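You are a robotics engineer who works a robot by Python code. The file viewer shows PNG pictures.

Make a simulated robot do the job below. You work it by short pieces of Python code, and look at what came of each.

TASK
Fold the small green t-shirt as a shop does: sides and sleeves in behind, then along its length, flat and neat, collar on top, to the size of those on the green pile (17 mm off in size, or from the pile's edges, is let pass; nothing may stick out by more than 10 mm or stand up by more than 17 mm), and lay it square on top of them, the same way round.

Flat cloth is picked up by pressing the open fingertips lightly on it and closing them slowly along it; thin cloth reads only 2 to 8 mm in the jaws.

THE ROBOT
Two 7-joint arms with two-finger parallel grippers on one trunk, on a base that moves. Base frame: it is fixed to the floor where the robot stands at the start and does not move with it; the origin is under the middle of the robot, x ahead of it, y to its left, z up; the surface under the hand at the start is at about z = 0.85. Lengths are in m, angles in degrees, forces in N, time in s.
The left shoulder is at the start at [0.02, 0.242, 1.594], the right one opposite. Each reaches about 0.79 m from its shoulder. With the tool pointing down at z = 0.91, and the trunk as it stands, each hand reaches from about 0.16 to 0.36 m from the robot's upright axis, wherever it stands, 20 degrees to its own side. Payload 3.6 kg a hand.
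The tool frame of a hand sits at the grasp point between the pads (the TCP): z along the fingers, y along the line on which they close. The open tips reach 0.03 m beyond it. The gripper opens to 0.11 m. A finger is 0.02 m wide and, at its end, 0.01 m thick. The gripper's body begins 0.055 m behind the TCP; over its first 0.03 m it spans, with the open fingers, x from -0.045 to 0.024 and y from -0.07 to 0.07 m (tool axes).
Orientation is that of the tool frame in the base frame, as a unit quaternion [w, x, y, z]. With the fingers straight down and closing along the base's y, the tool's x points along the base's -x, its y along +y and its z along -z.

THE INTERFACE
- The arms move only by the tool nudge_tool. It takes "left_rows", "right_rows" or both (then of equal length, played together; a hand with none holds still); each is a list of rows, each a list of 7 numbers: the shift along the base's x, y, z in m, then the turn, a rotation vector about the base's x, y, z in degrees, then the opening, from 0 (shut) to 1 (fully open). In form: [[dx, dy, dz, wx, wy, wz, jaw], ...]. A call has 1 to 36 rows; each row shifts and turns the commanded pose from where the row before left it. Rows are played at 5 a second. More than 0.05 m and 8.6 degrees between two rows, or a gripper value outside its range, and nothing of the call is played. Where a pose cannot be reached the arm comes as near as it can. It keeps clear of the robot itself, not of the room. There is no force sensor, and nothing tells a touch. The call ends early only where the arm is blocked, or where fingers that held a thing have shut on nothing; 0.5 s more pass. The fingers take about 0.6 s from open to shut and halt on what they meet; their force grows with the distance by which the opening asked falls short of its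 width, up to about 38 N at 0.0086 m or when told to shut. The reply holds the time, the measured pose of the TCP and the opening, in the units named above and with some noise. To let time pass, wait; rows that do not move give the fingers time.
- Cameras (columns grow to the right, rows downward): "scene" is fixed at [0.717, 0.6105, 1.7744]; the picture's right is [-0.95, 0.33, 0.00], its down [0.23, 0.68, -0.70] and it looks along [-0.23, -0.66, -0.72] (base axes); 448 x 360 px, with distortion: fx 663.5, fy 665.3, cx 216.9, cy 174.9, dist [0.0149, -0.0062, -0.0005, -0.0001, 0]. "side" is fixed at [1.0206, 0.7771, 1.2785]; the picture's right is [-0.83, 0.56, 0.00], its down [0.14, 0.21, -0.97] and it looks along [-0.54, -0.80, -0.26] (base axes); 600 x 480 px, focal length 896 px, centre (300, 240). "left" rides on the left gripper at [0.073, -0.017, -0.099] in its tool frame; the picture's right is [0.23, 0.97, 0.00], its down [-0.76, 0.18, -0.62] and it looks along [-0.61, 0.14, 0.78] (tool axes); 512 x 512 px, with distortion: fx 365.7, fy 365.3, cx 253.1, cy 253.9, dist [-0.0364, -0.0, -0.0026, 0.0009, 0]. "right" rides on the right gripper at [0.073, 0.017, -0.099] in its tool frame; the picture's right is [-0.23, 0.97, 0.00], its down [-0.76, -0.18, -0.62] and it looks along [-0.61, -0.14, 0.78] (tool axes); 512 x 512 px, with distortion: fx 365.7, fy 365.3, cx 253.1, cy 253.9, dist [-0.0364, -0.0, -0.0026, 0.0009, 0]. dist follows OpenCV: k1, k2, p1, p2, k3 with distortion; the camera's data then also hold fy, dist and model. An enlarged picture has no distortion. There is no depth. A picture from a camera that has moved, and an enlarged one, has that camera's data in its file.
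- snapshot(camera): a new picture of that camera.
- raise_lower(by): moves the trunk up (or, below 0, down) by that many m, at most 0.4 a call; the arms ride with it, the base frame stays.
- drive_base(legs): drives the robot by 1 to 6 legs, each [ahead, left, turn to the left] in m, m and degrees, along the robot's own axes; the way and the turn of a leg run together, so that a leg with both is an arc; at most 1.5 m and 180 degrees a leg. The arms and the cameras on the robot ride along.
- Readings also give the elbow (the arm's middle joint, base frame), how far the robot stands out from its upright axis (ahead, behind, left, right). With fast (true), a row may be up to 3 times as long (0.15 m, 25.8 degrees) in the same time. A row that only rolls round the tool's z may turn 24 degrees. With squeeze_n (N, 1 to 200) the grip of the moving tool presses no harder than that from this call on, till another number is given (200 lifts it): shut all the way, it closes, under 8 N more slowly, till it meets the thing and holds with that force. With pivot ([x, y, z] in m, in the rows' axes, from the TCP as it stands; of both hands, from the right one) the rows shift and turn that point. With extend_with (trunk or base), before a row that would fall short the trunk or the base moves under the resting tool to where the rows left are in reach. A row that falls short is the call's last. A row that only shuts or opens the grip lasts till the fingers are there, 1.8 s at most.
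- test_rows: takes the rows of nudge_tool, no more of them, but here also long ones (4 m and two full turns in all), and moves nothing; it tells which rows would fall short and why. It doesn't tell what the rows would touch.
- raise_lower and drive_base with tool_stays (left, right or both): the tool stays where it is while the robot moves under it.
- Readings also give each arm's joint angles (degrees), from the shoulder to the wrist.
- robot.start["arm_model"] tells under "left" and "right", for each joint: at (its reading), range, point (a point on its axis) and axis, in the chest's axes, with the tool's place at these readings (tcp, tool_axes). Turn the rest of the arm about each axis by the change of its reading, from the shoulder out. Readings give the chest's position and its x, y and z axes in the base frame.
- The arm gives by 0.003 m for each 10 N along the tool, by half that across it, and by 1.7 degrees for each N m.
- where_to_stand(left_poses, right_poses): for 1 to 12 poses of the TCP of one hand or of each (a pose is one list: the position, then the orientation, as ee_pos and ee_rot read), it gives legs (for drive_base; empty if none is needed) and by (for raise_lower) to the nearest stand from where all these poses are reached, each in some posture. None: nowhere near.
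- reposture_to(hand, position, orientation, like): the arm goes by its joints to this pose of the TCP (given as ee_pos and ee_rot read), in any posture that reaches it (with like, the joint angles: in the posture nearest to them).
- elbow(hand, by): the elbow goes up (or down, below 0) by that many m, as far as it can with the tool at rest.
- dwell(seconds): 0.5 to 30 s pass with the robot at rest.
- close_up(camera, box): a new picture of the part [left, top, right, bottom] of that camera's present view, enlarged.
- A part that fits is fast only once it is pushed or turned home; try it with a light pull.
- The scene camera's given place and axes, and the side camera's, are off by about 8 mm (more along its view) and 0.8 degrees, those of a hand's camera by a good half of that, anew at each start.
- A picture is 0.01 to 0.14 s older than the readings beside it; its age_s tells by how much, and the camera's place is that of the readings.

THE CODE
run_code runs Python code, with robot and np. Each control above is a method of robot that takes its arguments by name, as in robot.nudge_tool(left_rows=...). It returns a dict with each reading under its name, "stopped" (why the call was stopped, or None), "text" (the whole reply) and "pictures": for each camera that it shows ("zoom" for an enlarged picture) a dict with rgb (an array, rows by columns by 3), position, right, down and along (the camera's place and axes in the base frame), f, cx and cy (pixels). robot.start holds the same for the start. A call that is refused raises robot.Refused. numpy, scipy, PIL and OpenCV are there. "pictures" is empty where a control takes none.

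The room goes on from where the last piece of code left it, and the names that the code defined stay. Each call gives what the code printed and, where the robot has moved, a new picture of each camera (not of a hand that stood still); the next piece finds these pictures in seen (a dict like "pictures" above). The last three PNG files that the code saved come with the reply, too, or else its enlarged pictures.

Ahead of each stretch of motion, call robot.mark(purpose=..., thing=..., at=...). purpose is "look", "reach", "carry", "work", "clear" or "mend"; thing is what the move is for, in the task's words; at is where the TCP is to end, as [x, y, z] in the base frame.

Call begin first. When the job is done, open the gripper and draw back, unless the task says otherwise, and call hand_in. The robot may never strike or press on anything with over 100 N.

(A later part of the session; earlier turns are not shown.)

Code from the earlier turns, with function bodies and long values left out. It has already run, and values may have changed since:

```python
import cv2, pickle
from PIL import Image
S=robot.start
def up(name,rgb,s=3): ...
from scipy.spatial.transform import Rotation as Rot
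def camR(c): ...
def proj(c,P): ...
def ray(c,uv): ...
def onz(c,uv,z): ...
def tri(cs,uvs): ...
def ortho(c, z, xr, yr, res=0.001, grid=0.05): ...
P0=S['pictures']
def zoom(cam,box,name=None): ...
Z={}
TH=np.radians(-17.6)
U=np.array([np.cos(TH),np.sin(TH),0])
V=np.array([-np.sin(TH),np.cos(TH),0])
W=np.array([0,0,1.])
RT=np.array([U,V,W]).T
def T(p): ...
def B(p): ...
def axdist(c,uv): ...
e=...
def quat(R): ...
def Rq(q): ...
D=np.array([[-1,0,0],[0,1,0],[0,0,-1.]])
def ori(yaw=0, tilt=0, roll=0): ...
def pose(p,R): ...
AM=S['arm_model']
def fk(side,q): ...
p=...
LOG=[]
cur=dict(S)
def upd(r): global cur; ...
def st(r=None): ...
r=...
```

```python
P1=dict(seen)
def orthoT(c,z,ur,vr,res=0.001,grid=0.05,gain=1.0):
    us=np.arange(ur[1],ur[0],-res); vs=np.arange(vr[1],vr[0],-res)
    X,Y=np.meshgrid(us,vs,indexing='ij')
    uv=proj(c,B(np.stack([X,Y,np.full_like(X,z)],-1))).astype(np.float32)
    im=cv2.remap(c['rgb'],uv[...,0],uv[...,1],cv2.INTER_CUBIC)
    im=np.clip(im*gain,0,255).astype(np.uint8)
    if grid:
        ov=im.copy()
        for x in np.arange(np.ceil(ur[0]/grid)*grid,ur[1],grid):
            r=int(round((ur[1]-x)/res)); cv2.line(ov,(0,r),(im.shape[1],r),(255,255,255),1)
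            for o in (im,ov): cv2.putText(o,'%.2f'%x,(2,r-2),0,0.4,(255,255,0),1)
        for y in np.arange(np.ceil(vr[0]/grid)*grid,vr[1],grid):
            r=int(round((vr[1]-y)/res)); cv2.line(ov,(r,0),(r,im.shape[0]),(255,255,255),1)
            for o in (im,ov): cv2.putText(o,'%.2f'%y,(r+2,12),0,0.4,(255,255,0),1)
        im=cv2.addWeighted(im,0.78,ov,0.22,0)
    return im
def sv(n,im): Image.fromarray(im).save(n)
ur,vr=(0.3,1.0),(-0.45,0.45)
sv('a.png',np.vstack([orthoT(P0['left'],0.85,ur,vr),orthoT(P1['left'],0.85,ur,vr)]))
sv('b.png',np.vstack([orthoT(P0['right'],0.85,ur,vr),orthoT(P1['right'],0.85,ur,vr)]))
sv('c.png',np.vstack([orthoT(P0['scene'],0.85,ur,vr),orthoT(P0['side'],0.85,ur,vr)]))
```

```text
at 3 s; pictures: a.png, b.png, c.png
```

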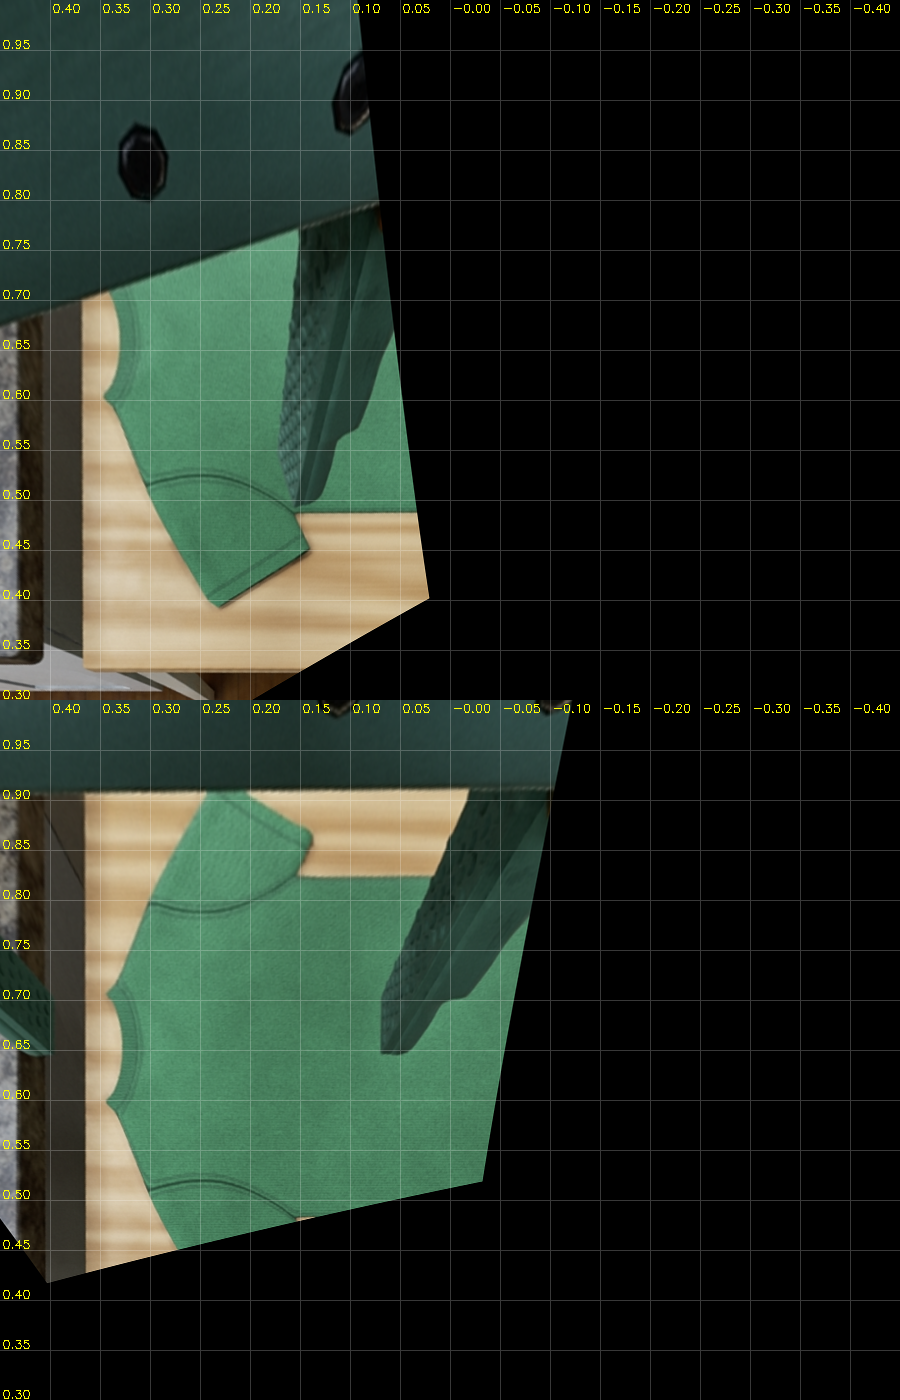

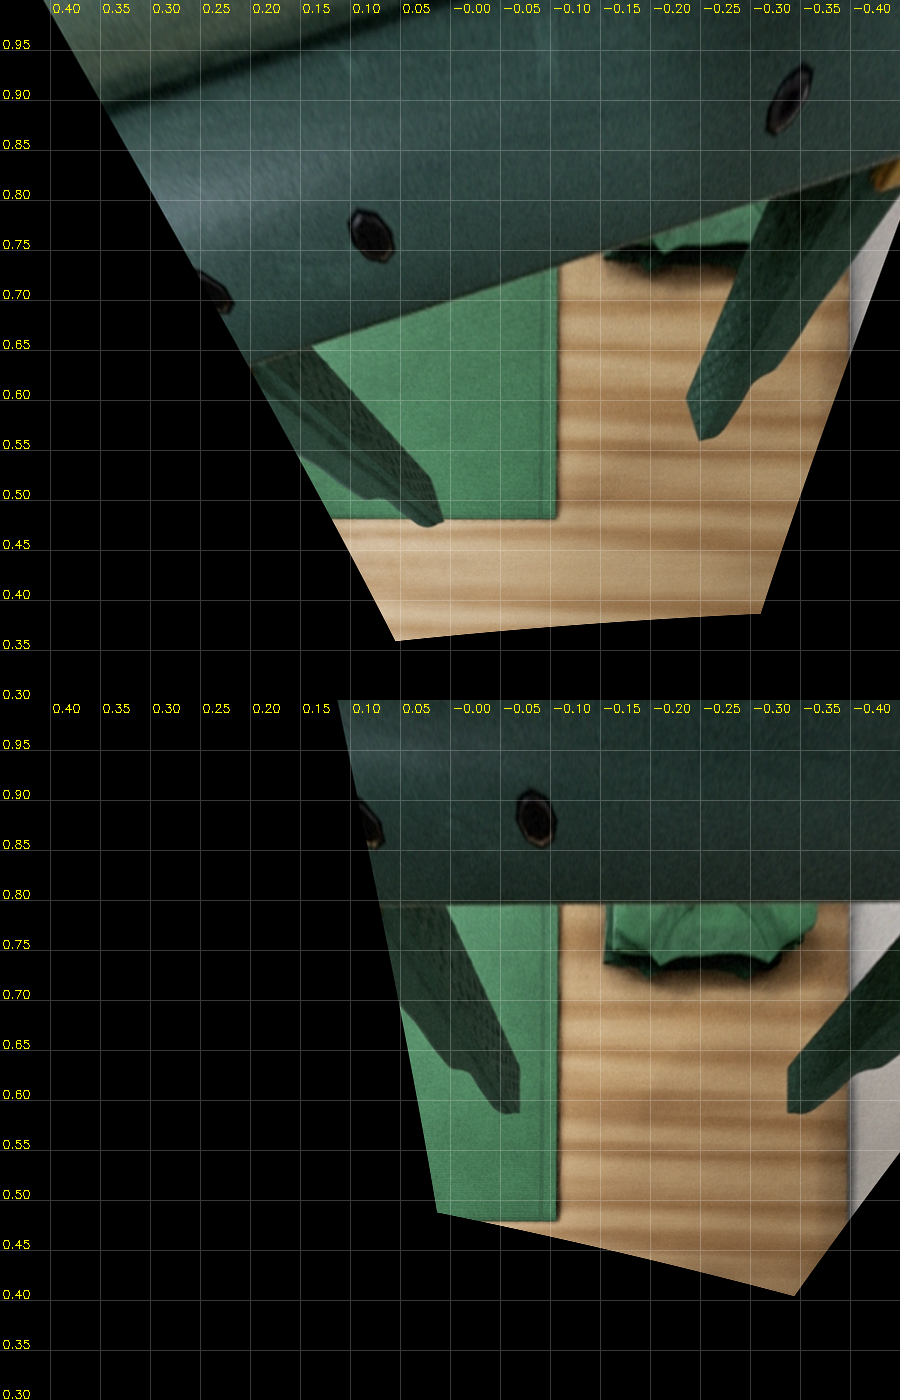

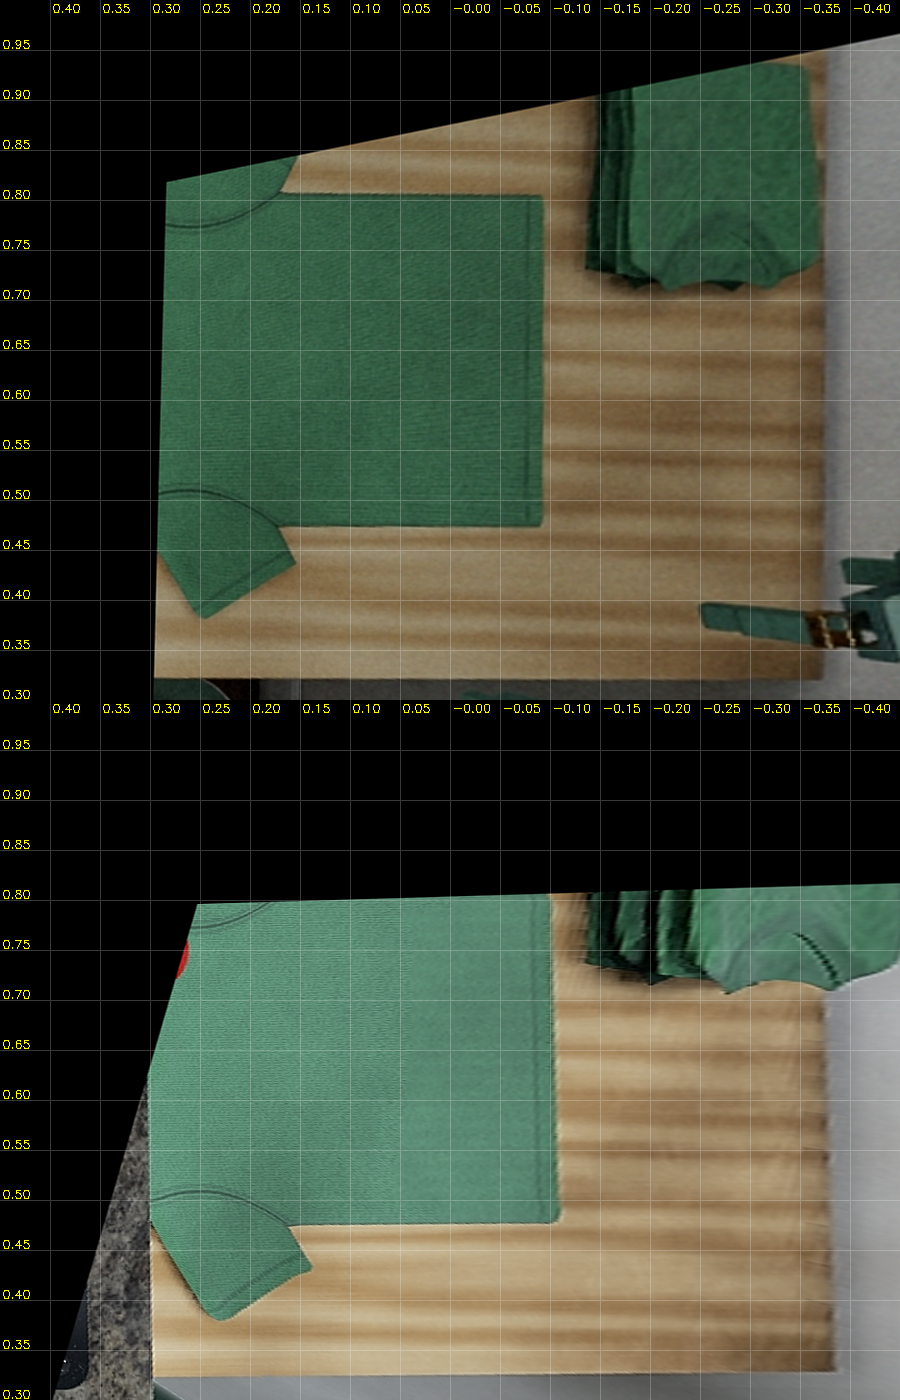

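```python
def crop(c,box,s=6,step=10,gain=1.0,marks=None):
    x0,y0,x1,y1=box
    im=c['rgb'][y0:y1,x0:x1]; im=cv2.resize(im,None,fx=s,fy=s,interpolation=cv2.INTER_CUBIC); im=np.clip(im*gain,0,255).astype(np.uint8)
    for x in range((x0//step+1)*step,x1,step):
        X=int((x-x0+.5)*s); cv2.line(im,(X,0),(X,6),(255,255,0),1); cv2.putText(im,str(x),(X-10,18),0,0.35,(255,255,0),1)
    for y in range((y0//step+1)*step,y1,step):
        Y=int((y-y0+.5)*s); cv2.line(im,(0,Y),(6,Y),(255,255,0),1); cv2.putText(im,str(y),(8,Y+4),0,0.35,(255,255,0),1)
    if marks is not None:
        for m in np.array(marks).reshape(-1,2):
            cv2.circle(im,(int((m[0]-x0+.5)*s),int((m[1]-y0+.5)*s)),2,(255,0,0),-1)
    return im
def tips(rd,s):
    R=Rq(rd[s+'_ee_rot']); p=np.array(rd[s+'_ee_pos']); w=rd[s+'_gripper_width']/2
    return np.array([p+R@np.array([x,sg*(w+t),0.03]) for sg in (1,-1) for x in (-.01,.01) for t in (0,.01)])
R0=S; R1=dict(cur)
def mosaic(L,n):
    h=max(a.shape[0] for a in L); w=max(a.shape[1] for a in L); rows=[]
    L=[np.pad(a,((0,h-a.shape[0]+4),(0,w-a.shape[1]+4),(0,0))) for a in L]
    while len(L)%n: L.append(np.zeros_like(L[0]))
    return np.vstack([np.hstack(L[i:i+n]) for i in range(0,len(L),n)])
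L=[]
for P,rd,cam,s in [(P0,R0,'scene','left'),(P0,R0,'scene','right'),(P1,R1,'scene','left'),(P0,R0,'side','left'),(P0,R0,'side','right'),(P1,R1,'side','left')]:
    m=proj(P[cam],tips(rd,s)); c0=m[:4].mean(0).astype(int)
    L.append(crop(P[cam],(c0[0]-30,c0[1]-35,c0[0]+30,c0[1]+25),6,gain=1.4,marks=m)); print(cam,s,m[:4].round(1).tolist())
sv('a.png',mosaic(L,3))
L=[]
for s in ['left','right']:
    m=proj(P1[s],tips(R1,s))
    for k in (0,4):
        c0=m[k:k+4].mean(0).astype(int)
        L.append(crop(P1[s],(c0[0]-45,c0[1]-40,c0[0]+45,c0[1]+50),5,gain=1.4,marks=m)); print(s,m[k:k+4].round(1).tolist())
sv('b.png',mosaic(L,2))
Z['fing']=zoom('side',[235,130,335,215],'c.png')
```

```text
scene left [[344.0, 261.0], [347.6, 267.2], [358.2, 256.9], [362.0, 263.0]]
scene right [[248.1, 113.3], [250.2, 117.0], [259.0, 110.9], [261.1, 114.5]]
scene left [[182.8, 236.9], [182.7, 243.0], [198.2, 236.6], [198.2, 242.7]]
side left [[493.1, 196.5], [500.8, 198.4], [507.9, 194.2], [515.6, 196.1]]
side right [[291.1, 195.1], [295.2, 196.5], [303.6, 193.4], [307.8, 194.8]]
side left [[275.4, 199.5], [278.1, 201.8], [295.9, 198.3], [298.8, 200.6]]
left [[368.4, 240.9], [389.2, 245.0], [388.9, 202.5], [411.0, 207.4]]
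left [[112.4, 190.3], [86.8, 185.3], [112.2, 143.1], [84.3, 137.2]]
right [[390.4, 194.6], [416.0, 189.7], [390.4, 147.8], [418.3, 142.0]]
right [[134.8, 244.4], [114.2, 248.4], [114.3, 206.3], [92.3, 211.1]]
at 3 s; pictures: a.png, b.png, c.png
```

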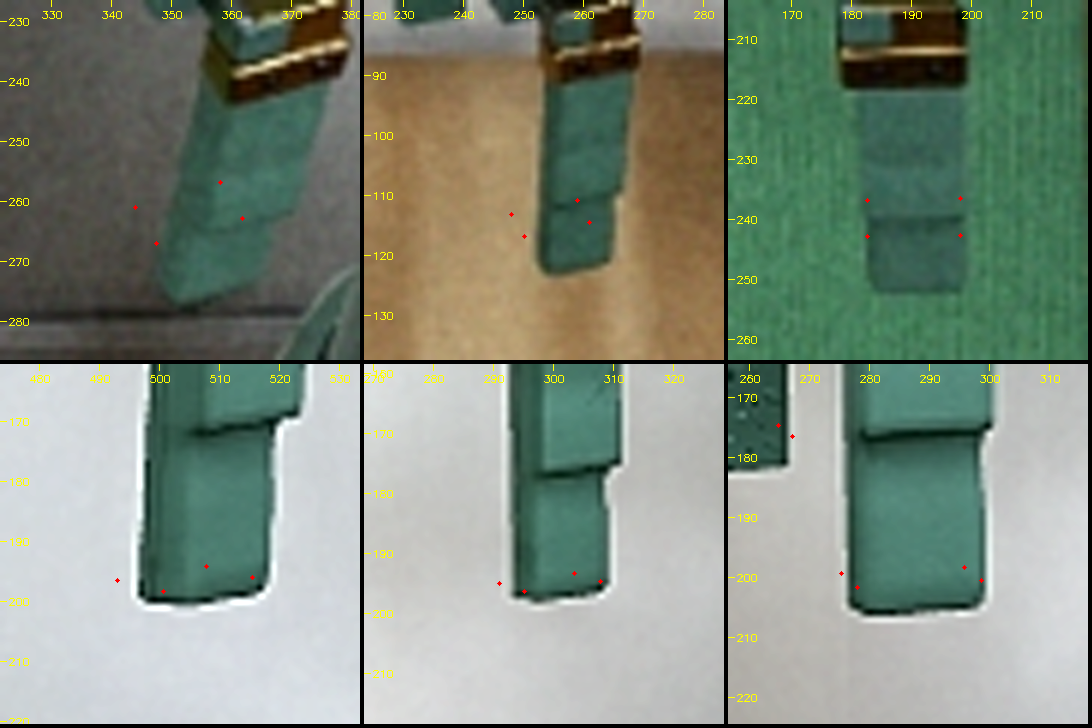

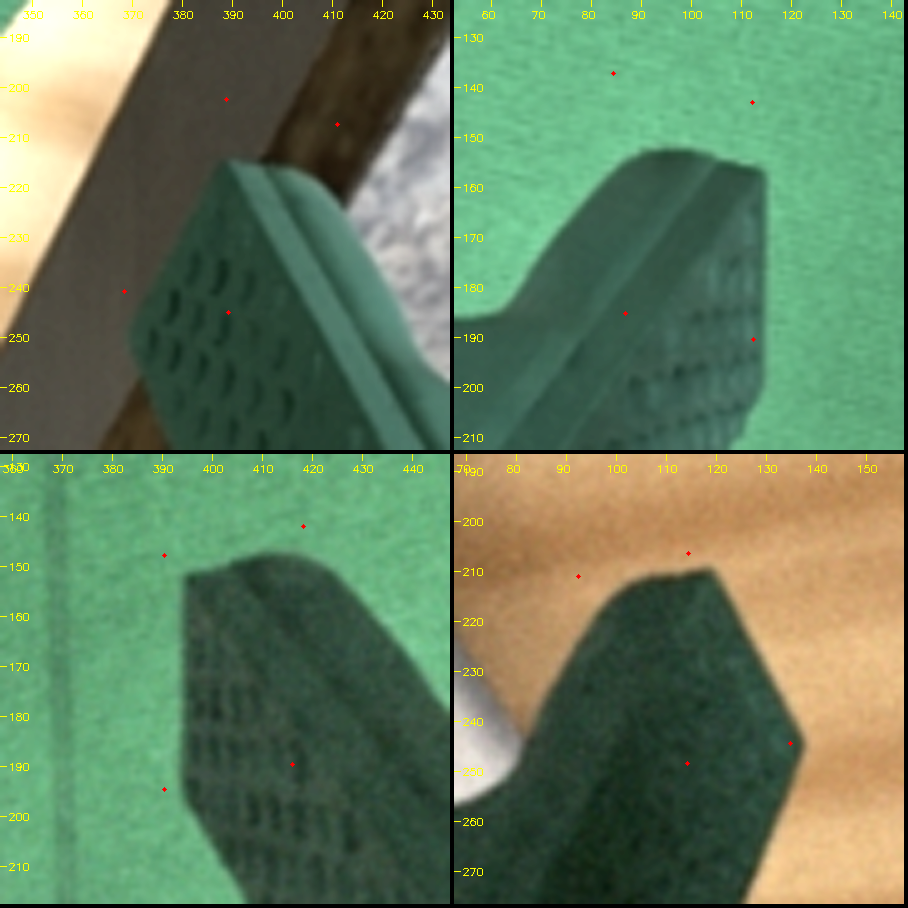

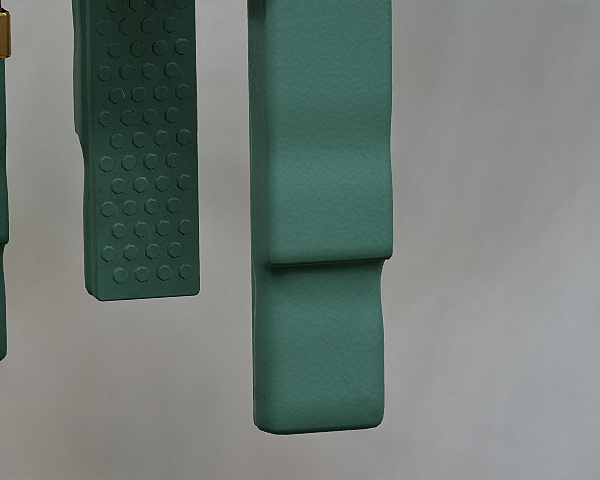

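```python
from scipy.optimize import least_squares
def fromortho(c,u,v): return proj(c,B([[u,v,0.85]]))[0]
OBS=[]  # (camera name, picture, point name, pixel, sigma)
def addo(cam,c,d):
    for k,(u,v) in d.items(): OBS.append((cam,c,k,fromortho(c,u,v),1.0))
addo('left',P0['left'],dict(ctN=(.603,.346),seamN=(.513,.304),pitN=(.487,.155),slT=(.392,.231),slL=(.451,.140),tabL=(.330,.367)))
addo('left',P1['left'],dict(ctN=(.599,.344),ctF=(.706,.344),seamN=(.508,.302),seamF=(.797,.302),pitN=(.482,.153),pitF=(.824,.153)))
addo('right',P0['right'],dict(hemN=(.481,-.106),pb=(.740,-.152)))
addo('right',P1['right'],dict(hemN=(.480,-.107),pb=(.736,-.153)))
addo('scene',P0['scene'],dict(hemN=(.474,-.092),hemF=(.805,-.093),pitN=(.473,.171),pitF=(.807,.171),slT=(.382,.246),slL=(.437,.155),tabR=(.320,-.372)))
for k,px in dict(hemN=(248.5,320.3),pitN=(304.8,398),slT=(408,416),slL=(333.3,385.3),tabR=(296,258.8)).items(): OBS.append(('side',P0['side'],k,np.array(px),1.2))
for k,a,b in [('ptR',(376,112),(301,121)),('ptL',(365,217),(324,206)),('phL',(328,273),(270,275)),('pb',(316,309),(243,358)),('ptL2',(357,255),(306,281))]:
    OBS.append(('scene',Z['pile_scene'],k,np.array(a),2.5)); OBS.append(('side',Z['pile_side'],k,np.array(b),3))
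for k,px in dict(ptL=(273,292),ptR=(186,307),phL=(315,296)).items(): OBS.append(('right',P1['right'],k,np.array(px),2.5))
FIX=[]
def tp(rd,s,l): return np.array(rd[s+'_ee_pos'])+Rq(rd[s+'_ee_rot'])@np.array(l)
for cam,P,rd,s,px in [('scene',P0,R0,'left',(358.3,275.5)),('scene',P0,R0,'right',(259,122.5)),('scene',P1,R1,'left',(190.8,252.3)),('side',P0,R0,'left',(511,199.8)),('side',P0,R0,'right',(302.8,197.5)),('side',P1,R1,'left',(289.3,205.8))]:
    FIX.append((cam,P[cam],tp(rd,s,[0,.0645,.03]),np.array(px),2.0))
for s,sg,px in [('left',1,(379.2,232.4)),('left',-1,(115,178.2)),('right',1,(394.2,173.9)),('right',-1,(128.5,226.8))]:
    FIX.append((s,P1[s],tp(R1,s,[0,sg*.055,.03]),np.array(px),1.5))
CAMS=['scene','side','left','right']; names=sorted({o[2] for o in OBS})
def adj(c,d):
    c=dict(c); R=camR(c); c['position']=np.array(c['position'])+d[:3]@R
    R2=Rot.from_rotvec(d[3:]).as_matrix()@R
    c['right'],c['down'],c['along']=R2; return c
x0=[]
for n in names:
    o=[o for o in OBS if o[2]==n][0]; x0+=list(onz(o[1],o[3],0.86)[0])
x0=np.r_[np.zeros(24),0.85,x0]
flat=['ctN','ctF','seamN','seamF','pitN','pitF','hemN','hemF','slT']
def res(x):
    d={k:x[6*i:6*i+6] for i,k in enumerate(CAMS)}; zt=x[24]; pts={n:x[25+3*i:28+3*i] for i,n in enumerate(names)}; r=[]
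    for cam,c,k,px,sg in OBS: r+=list((proj(adj(c,d[cam]),pts[k][None])[0]-px)/sg)
    for cam,c,p,px,sg in FIX: r+=list((proj(adj(c,d[cam]),p[None])[0]-px)/sg)
    for k in CAMS:
        f=1 if k in('scene','side') else .6
        r+=list(d[k]/np.array([.005,.005,.008,.009,.009,.009])/f)
    for k in flat: r.append((pts[k][2]-zt-0.003)/0.001)
    for k in ['tabL','tabR']: r.append((pts[k][2]-zt)/0.0005)
    r.append((zt-.85)/.005)
    return np.array(r)
sol=least_squares(res,x0); x=sol.x
CAL={k:x[6*i:6*i+6] for i,k in enumerate(CAMS)}; print(CAL,x[24],sol.cost,np.abs(sol.fun).max())
PT={n:T(x[25+3*i:28+3*i]) for i,n in enumerate(names)}
for k,v in PT.items(): print(k,v)
def C(name,c=None): return adj(seen[name] if c is None else c,CAL[name])
zs=adj(Z['pile_scene'],CAL['scene'])
for z in (0.885,):
    sv('a.png',np.hstack([orthoT(zs,z,(0.68,1.0),(-0.40,-0.1),0.0005,0.02,1.5),orthoT(C('right',P1['right']),z,(0.68,1.0),(-0.40,-0.1),0.0005,0.02,1.2)]))
```

```text
{'scene': array([ 0.0016, -0.0034,  0.0064, -0.0099,  0.0046,  0.0019]), 'side': array([-0.0026, -0.0036,  0.0113, -0.0009, -0.0001, -0.0086]), 'left': array([-0.0019, -0.0032, -0.0007, -0.0058, -0.0086, -0.0062]), 'right': array([-0.0014, -0.0002, -0.0007, -0.0012,  0.0008, -0.0011])} 0.8513225498251443 15.135796648763835 1.5941744259696982
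ctF [0.6961 0.3422 0.8543]
ctN [0.591  0.3425 0.8542]
hemF [ 0.81   -0.1104  0.8543]
hemN [ 0.4782 -0.1086  0.8547]
pb [ 0.7355 -0.1543  0.851 ]
phL [ 0.7256 -0.1623  0.8744]
pitF [0.81   0.1552 0.8541]
pitN [0.476  0.1549 0.8544]
ptL [ 0.7065 -0.2056  0.8809]
ptL2 [ 0.7139 -0.1932  0.8605]
ptR [ 0.7096 -0.3072  0.8801]
seamF [0.7846 0.3006 0.8543]
seamN [0.5019 0.3012 0.8545]
slL [0.4391 0.1418 0.8591]
slT [0.3841 0.23   0.8541]
tabL [0.3241 0.3651 0.8513]
tabR [ 0.3245 -0.3991  0.8513]
at 3 s; pictures: a.png
```

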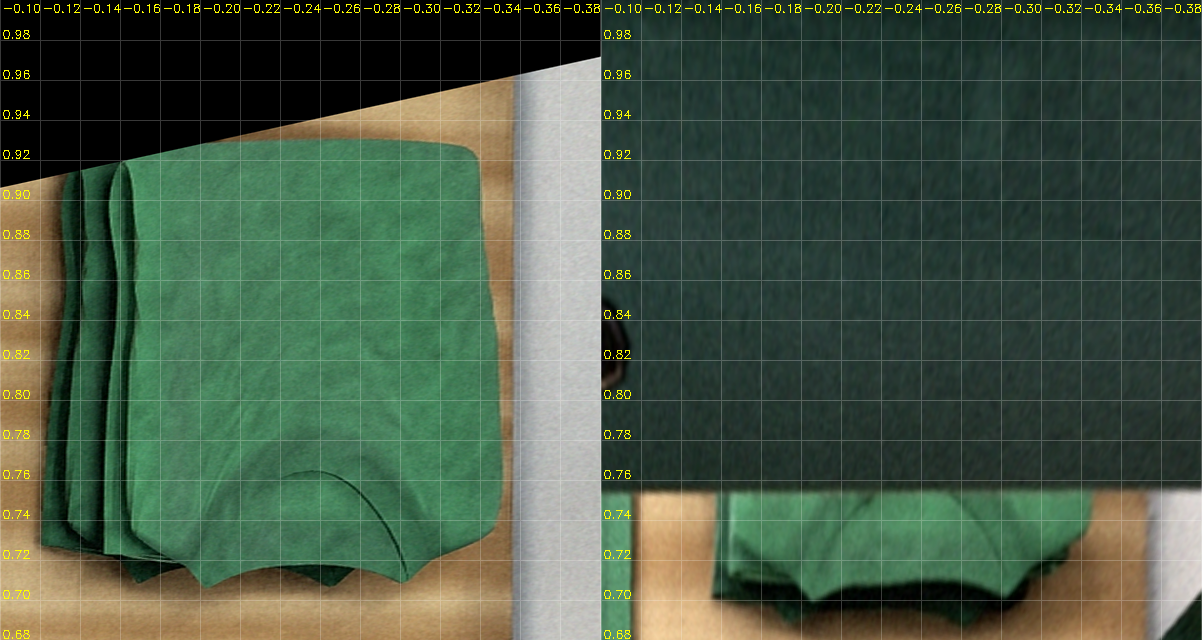

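```python
from scipy.spatial.transform import Slerp
from scipy.interpolate import PchipInterpolator, CubicSpline
CMD={}
def sync(sides=('left','right')):
    for s in sides:
        j=CMD[s][2] if s in CMD else 1.0
        CMD[s]=[T(cur[s+'_ee_pos']),Rq(cur[s+'_ee_rot']),j]
sync()
def ease(n): 
    t=np.arange(1,n+1)/n; return 0.5*t+0.5*(t*t*(3-2*t))
def seg(a,b,n,e=True):
    ts=ease(n) if e else np.arange(1,n+1)/n
    sl=Slerp([0,1],Rot.from_matrix([a[1],b[1]]))
    return [[np.array(a[0])+(np.array(b[0])-np.array(a[0]))*t,sl(min(t,1)).as_matrix(),a[2]+(b[2]-a[2])*t] for t in ts]
def spline(keys,n,ts=None,e=True):
    ts=np.linspace(0,1,len(keys)) if ts is None else np.array(ts,float)/ts[-1]
    f=PchipInterpolator(ts,np.array([list(k[0])+[k[2]] for k in keys])); sl=Slerp(ts,Rot.from_matrix([k[1] for k in keys]))
    tt=ease(n) if e else np.arange(1,n+1)/n
    return [[f(t)[:3],sl(min(t,1)).as_matrix(),float(np.clip(f(t)[3],0,1))] for t in tt]
def rows(s,path):
    p,R,_=CMD[s]; out=[]
    for q,Q,j in path:
        out.append([float(a) for a in list(B(np.array(q)-p))+list(Rot.from_matrix(Q@R.T).as_rotvec(degrees=True))+[j]]); p,R=np.array(q),Q
    return out
def args(L,R):
    a={}
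    if L is not None: a['left_rows']=rows('left',L)
    if R is not None: a['right_rows']=rows('right',R)
    return a
def test(L=None,R=None):
    a=args(L,R)
    print('max step',[(round(max(np.linalg.norm(r[:3]) for r in v),3),round(max(np.linalg.norm(r[3:6]) for r in v),1)) for v in a.values()])
    r=robot.test_rows(**a); print(r['text']); return r
def go(L=None,R=None,quiet=False,**k):
    r=robot.nudge_tool(**args(L,R),**k); upd(r)
    for s,P in (('left',L),('right',R)):
        if P is not None: CMD[s]=[np.array(P[-1][0]),P[-1][1],P[-1][2]]
    if not quiet: st()
    print('err mm',{s:((T(cur[s+'_ee_pos'])-CMD[s][0])*1000).round(1).tolist() for s in CMD},'stopped',r['stopped'])
    return r
def mark(purpose,p,thing='small green t-shirt'): robot.mark(purpose=purpose,thing=thing,at=[float(a) for a in B(p)])
J=lambda w: w/0.11
gL=np.array([0.4272,0.2155,0.]); gR=np.array([0.506,-0.093,0.])
L=seg(CMD['left'],[gL+[0,0,0.97],ori(-58),J(0.04)],14); R=seg(CMD['right'],[gR+[0,0,0.97],ori(90),J(0.04)],14)
r=test(L,R)
```

```text
max step [(np.float64(0.017), np.float64(5.2)), (np.float64(0.011), np.float64(8.0))]
every row is in reach
at 3 s; pictures: scene, side
```

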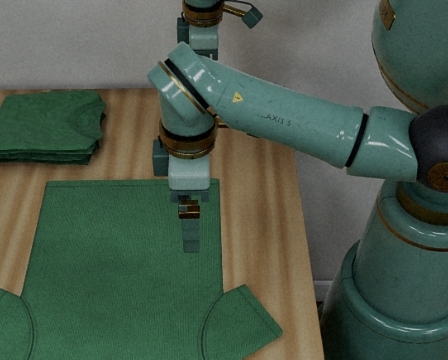

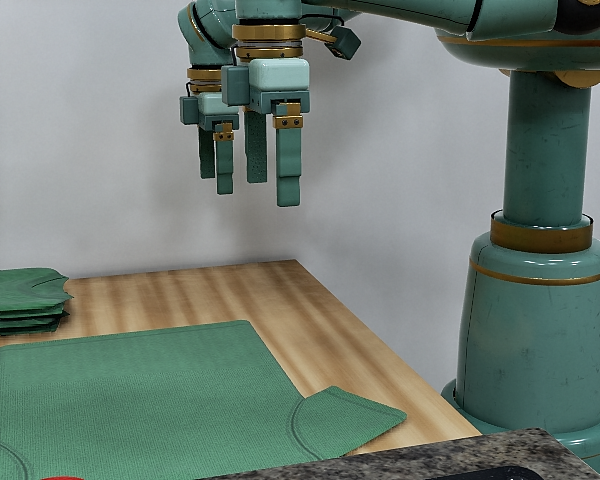

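```python
mark('reach',gL+[0,0,0.97])
r=go(L,R)
if not r['stopped']:
    r=robot.raise_lower(by=-0.2,tool_stays='both'); st(r); print(r['chest axes'])
```

```text
t 6.8 stopped None
left tcp [0.428  0.2167 0.9691] z [ 0. -0. -1.] y [0.85 0.53 0.  ] w 0.0399 elbow [0.216 0.364 1.292] q [8.4, 13.5, -43.8, 70.7, 39.6, -80.7, 1.9]
right tcp [ 0.507  -0.0924  0.9695] z [-0.01 -0.01 -1.  ] y [-1.   -0.    0.01] w 0.0399 elbow [ 0.302 -0.214  1.322] q [26.2, 12.1, -56.3, 50.5, 52.5, -71.8, -35.6]
base [0.1292 0.0704] 0.20000000000000284 chest [0.1311 0.0692 1.5934] out [0.44, 0.3, 0.37, 0.36]
err mm {'left': [0.8, 1.2, -0.9], 'right': [1.0, 0.6, -0.5]} stopped None
t 10.4 stopped None
left tcp [0.4284 0.2158 0.9699] z [ 0. -0. -1.] y [0.85 0.53 0.  ] w 0.0399 elbow [0.197 0.376 1.089] q [3.8, 14.8, -30.9, 116.0, 69.7, -141.3, 33.3]
right tcp [ 0.5073 -0.0928  0.9705] z [-0. -0. -1.] y [-1.  0.  0.] w 0.0399 elbow [ 0.306 -0.301  1.148] q [28.6, 28.3, -50.2, 101.3, 79.5, -119.9, 0.6]
base [0.1292 0.0704] 0.20000000000000284 chest [0.14   0.0693 1.394 ] out [0.43, 0.3, 0.38, 0.44]
[[0.953, -0.3019, -0.0257], [0.302, 0.9533, 0.0], [0.0245, -0.0078, 0.9997]]
at 10 s; pictures: scene, right, left, side
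```

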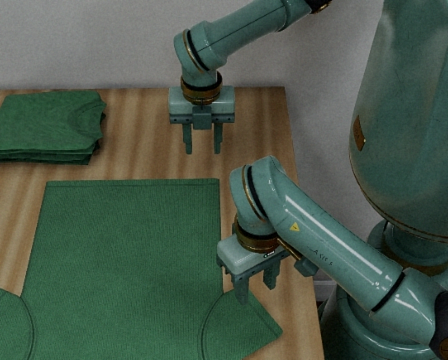

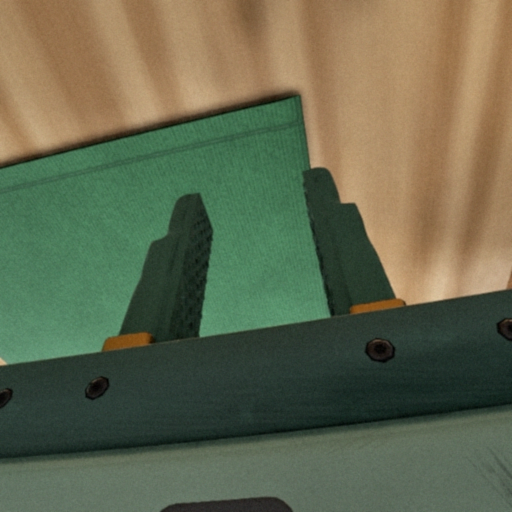

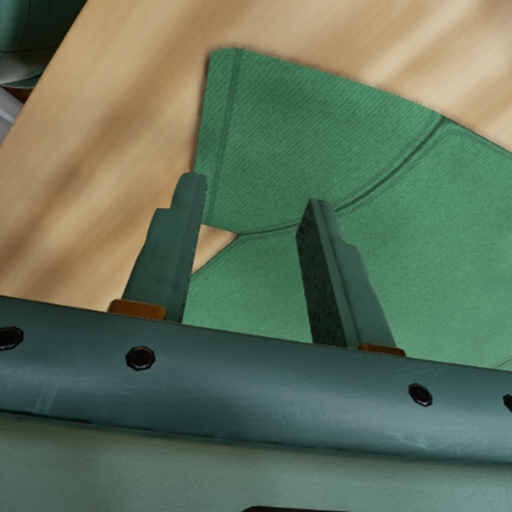

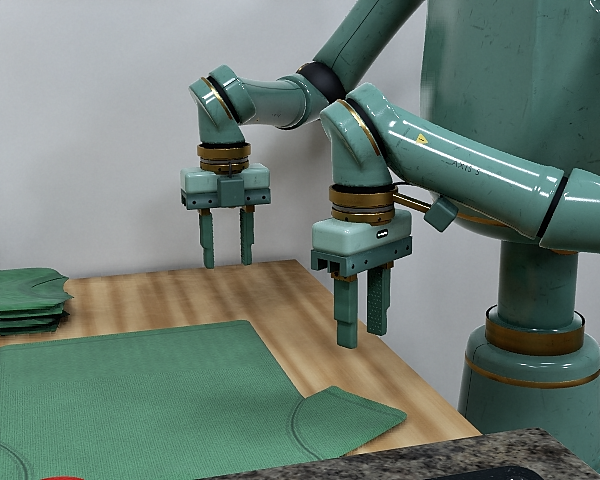

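```python
P2=dict(seen); R2=dict(cur)
for u,tl in [(0.6,0),(0.65,0),(0.7,0),(0.74,0),(0.78,0),(0.82,0),(0.86,0),(0.86,20),(0.86,35),(0.92,45)]:
    r=robot.test_rows(left_rows=rows('left',[[np.array([u,0.21,0.88]),ori(-90,tl),0.3]])); print(u,tl,r['text'])
sv('a.png',np.hstack([orthoT(C('left'),0.854,(0.35,0.6),(0.08,0.33),0.0005,0.02),orthoT(C('right'),0.854,(0.40,0.65),(-0.2,0.05),0.0005,0.02)]))
```

```text
0.6 0 every row is in reach
0.65 0 every row is in reach
0.7 0 left hand would fall short: row 1 (row 1: the arm is stretched; short by 0.037 m and 4.0 degrees; the last pose is in reach with the trunk moved by -0.15 m; with extend_with the robot looks for a place from which the rows are in reach)
0.74 0 left hand would fall short: row 1 (row 1: the arm is stretched; short by 0.073 m and 8.0 degrees; the last pose is in reach with the trunk moved by -0.25 m; with extend_with the robot looks for a place from which the rows are in reach)
0.78 0 left hand would fall short: row 1 (row 1: the arm is stretched; short by 0.109 m and 9.0 degrees; the last pose is in reach with the trunk moved by -0.3 m; with extend_with the robot looks for a place from which the rows are in reach)
0.82 0 left hand would fall short: row 1 (row 1: the arm is stretched; short by 0.146 m and 12.0 degrees; the last pose is in reach with the trunk moved by -0.4 m; with extend_with the robot looks for a place from which the rows are in reach)
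0.86 0 left hand would fall short: row 1 (row 1: the arm is stretched; short by 0.184 m and 14.0 degrees; the last pose is in reach with the trunk moved by -0.4 m; with extend_with the robot looks for a place from which the rows are in reach)
0.86 20 left hand would fall short: row 1 (row 1: the arm is stretched; short by 0.147 m and 12.0 degrees; the last pose is in reach with the trunk moved by -0.35 m; with extend_with the robot looks for a place from which the rows are in reach)
0.86 35 left hand would fall short: row 1 (row 1: the arm is stretched; short by 0.12 m and 12.0 degrees; the last pose is in reach with the trunk moved by -0.25 m; with extend_with the robot looks for a place from which the rows are in reach)
0.92 45 left hand would fall short: row 1 (row 1: the arm is stretched; short by 0.17 m and 19.0 degrees; the last pose is in reach with the trunk moved by -0.35 m; with extend_with the robot looks for a place from which the rows are in reach)
at 10 s; pictures: scene, side, a.png
```

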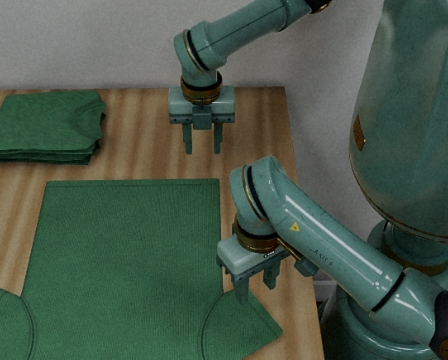

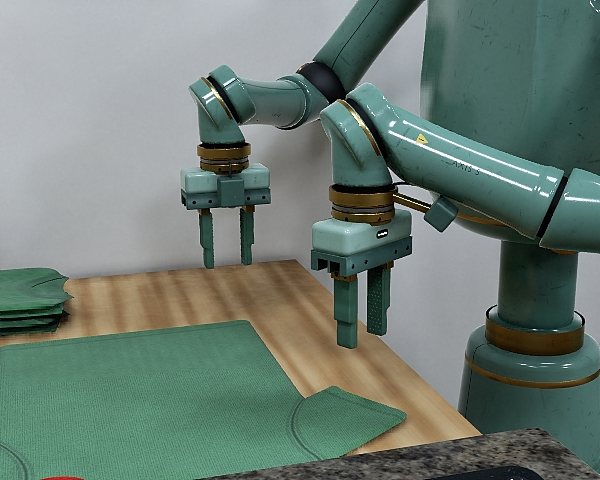

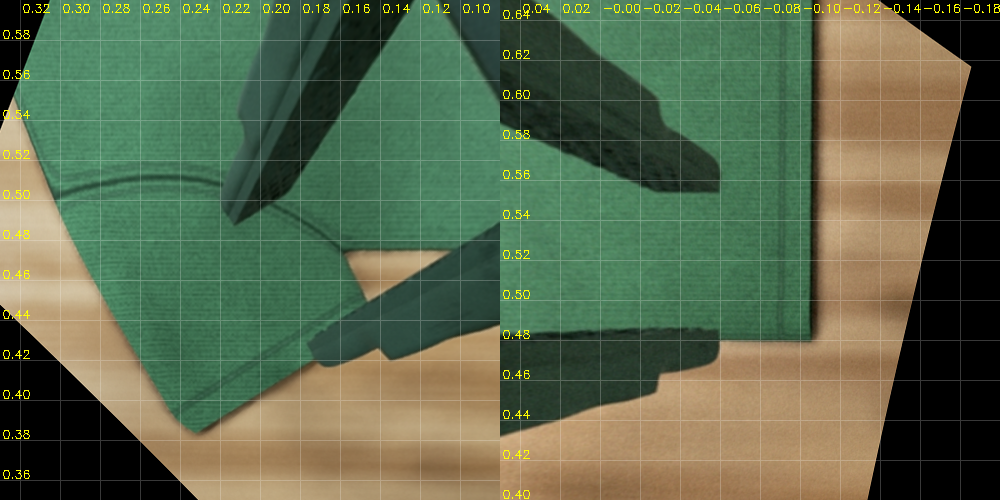

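```python
gL=np.array([0.4272,0.2160,0.]); gR=np.array([0.5085,-0.091,0.])
mark('reach',gL+[0,0,0.881])
L=seg(CMD['left'],[gL+[0,0,0.888],ori(-58),J(0.04)],6); R=seg(CMD['right'],[gR+[0,0,0.888],ori(90),J(0.04)],6)
r=go(L,R)
P3=dict(seen)
def zat(cam,p,half,name=None):
    c=adj(P0[cam],CAL[cam]); m=proj(c,B([p]))[0]; H,Wd=P0[cam]['rgb'].shape[:2]
    hx=half*Wd/H; x=np.clip(m[0],hx,Wd-hx); y=np.clip(m[1],half,H-half)
    z=zoom(cam,[int(x-hx),int(y-half),int(x+hx),int(y+half)],name); return adj(z,CAL[cam])
a=zat('side',gL+[0,0,0.865],42); b=zat('side',gR+[0,0,0.865],42)
sv('a.png',np.hstack([a['rgb'],b['rgb']]))
```

```text
t 12.0 stopped None
left tcp [0.4283 0.2171 0.8881] z [ 0.  0. -1.] y [0.85 0.53 0.  ] w 0.0399 elbow [0.197 0.391 1.093] q [4.1, 18.1, -37.1, 101.7, 53.0, -113.1, 17.7]
right tcp [ 0.5096 -0.0909  0.888 ] z [-0. -0. -1.] y [-1.  0.  0.] w 0.0399 elbow [ 0.296 -0.278  1.132] q [25.4, 23.9, -52.3, 86.2, 64.9, -101.7, -14.0]
base [0.1292 0.0704] 0.20000000000000284 chest [0.14   0.0694 1.394 ] out [0.43, 0.3, 0.39, 0.42]
err mm {'left': [1.1, 1.1, 0.1], 'right': [1.1, 0.1, 0.0]} stopped None
at 12 s; pictures: scene, right, left, side, a.png
```

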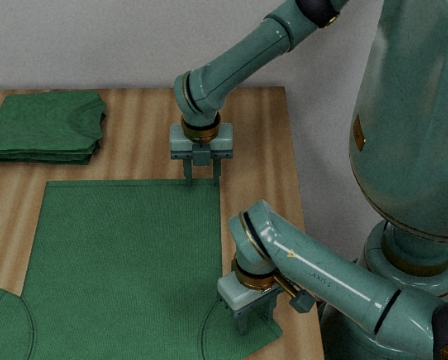

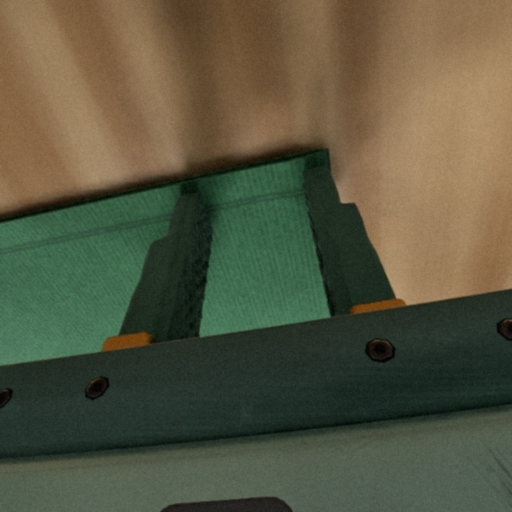

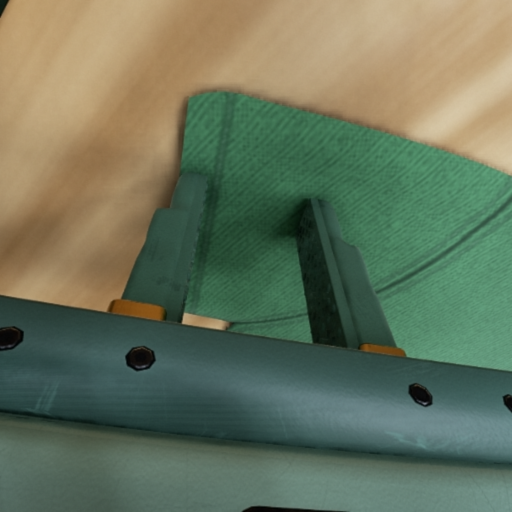

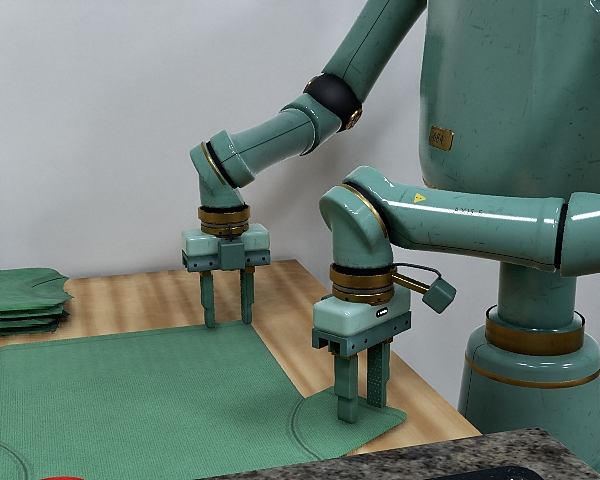

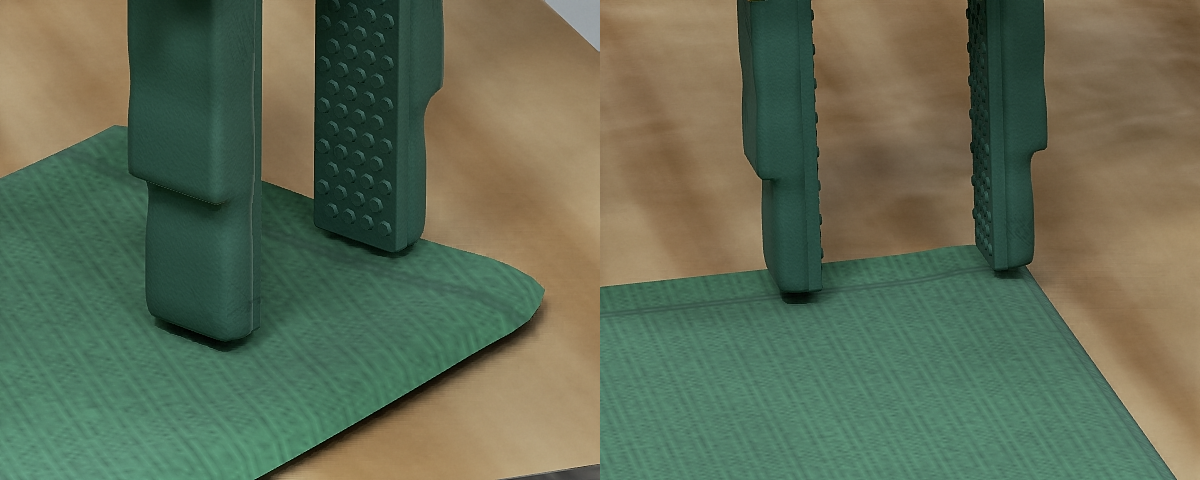

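```python
def dz(s,z,n=1): return seg(CMD[s],[np.r_[CMD[s][0][:2],z],CMD[s][1],CMD[s][2]],n)
for z in (0.883,0.880):
    r=go(dz('left',z,2),dz('right',z,2),quiet=True)
a=zat('side',gL+[0,0,0.865],42); b=zat('side',gR+[0,0,0.865],42)
sv('a.png',np.hstack([a['rgb'],b['rgb']]))
```

```text
err mm {'left': [1.0, 0.5, 1.4], 'right': [0.9, 0.8, 0.6]} stopped None
err mm {'left': [0.9, 0.5, 4.2], 'right': [0.9, 0.9, 2.6]} stopped None
at 13 s; pictures: scene, right, left, side, a.png
```

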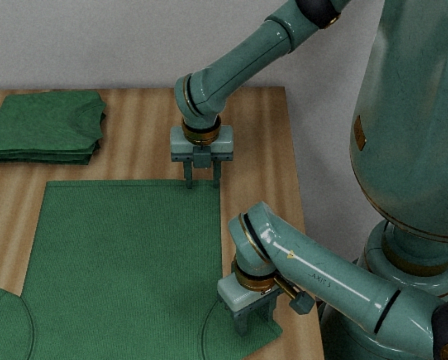

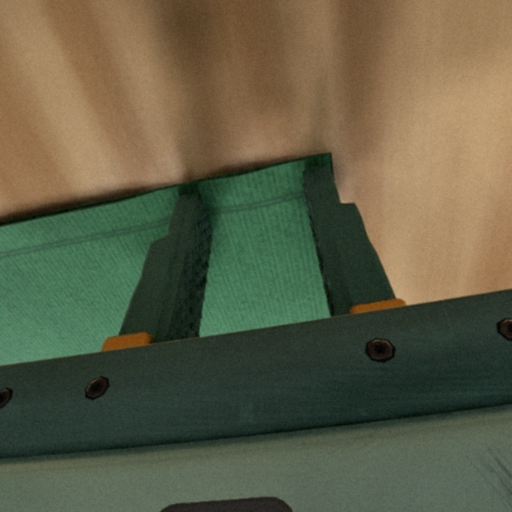

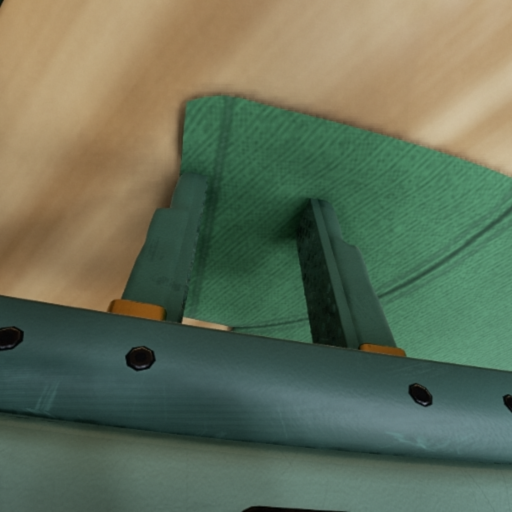

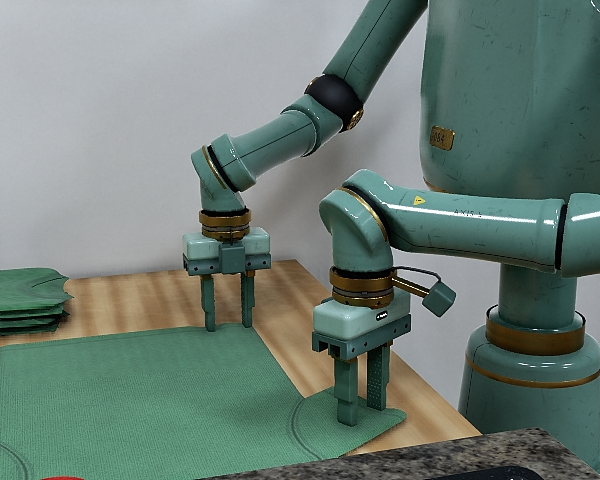

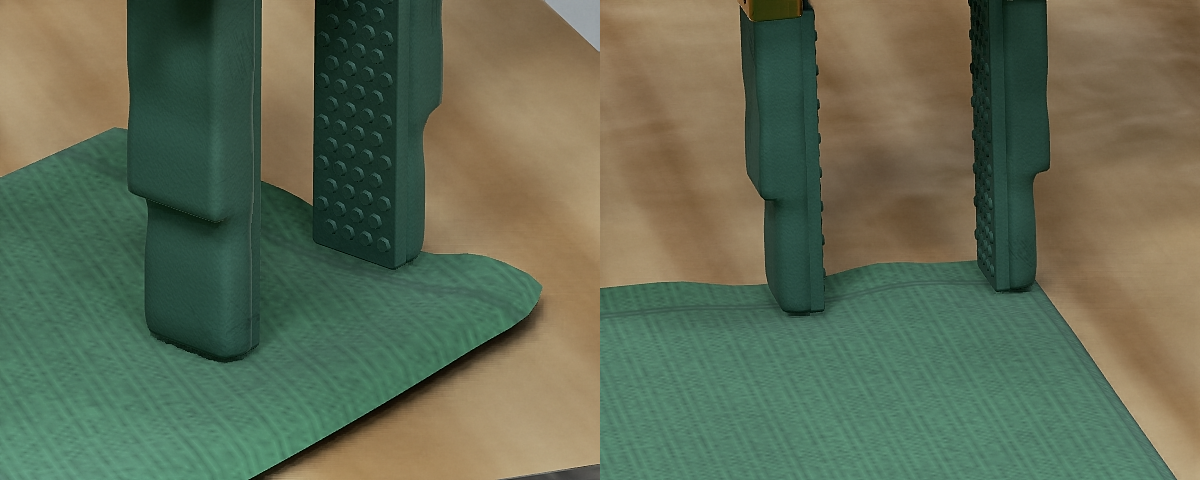

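```python
def closing(s,z,ws,shift=np.zeros(3)):
    p0=CMD[s][0].copy(); p0[2]=z; w0=CMD[s][2]*0.11
    return [[p0+np.array(shift)*(w0-w)/w0,CMD[s][1],J(w)] for w in ws]
ws=[0.04,0.035,0.03,0.025,0.02,0.015,0.01,0.005,0,0]
mark('work',gL+[0,0,0.883])
r=go(closing('left',0.8825,ws),closing('right',0.881,ws))
a=zat('side',gL+[0,0,0.865],42); b=zat('side',gR+[0,0,0.865],42)
sv('a.png',np.hstack([a['rgb'],b['rgb']]))
```

```text
t 21.3 stopped None
left tcp [0.4285 0.2156 0.8843] z [ 0.01  0.   -1.  ] y [0.85 0.53 0.01] w 0.0053 elbow [0.197 0.39  1.093] q [4.3, 17.9, -37.5, 100.8, 52.2, -112.2, 17.4]
right tcp [ 0.5097 -0.09    0.8829] z [ 0. -0. -1.] y [-1. -0. -0.] w 0.0057 elbow [ 0.295 -0.276  1.131] q [25.3, 23.5, -52.5, 85.1, 64.0, -100.4, -14.9]
base [0.1292 0.0704] 0.20000000000000284 chest [0.1393 0.0694 1.3938] out [0.43, 0.3, 0.39, 0.42]
err mm {'left': [1.3, -0.4, 1.8], 'right': [1.2, 1.0, 1.9]} stopped None
at 21 s; pictures: scene, right, left, side, a.png
```

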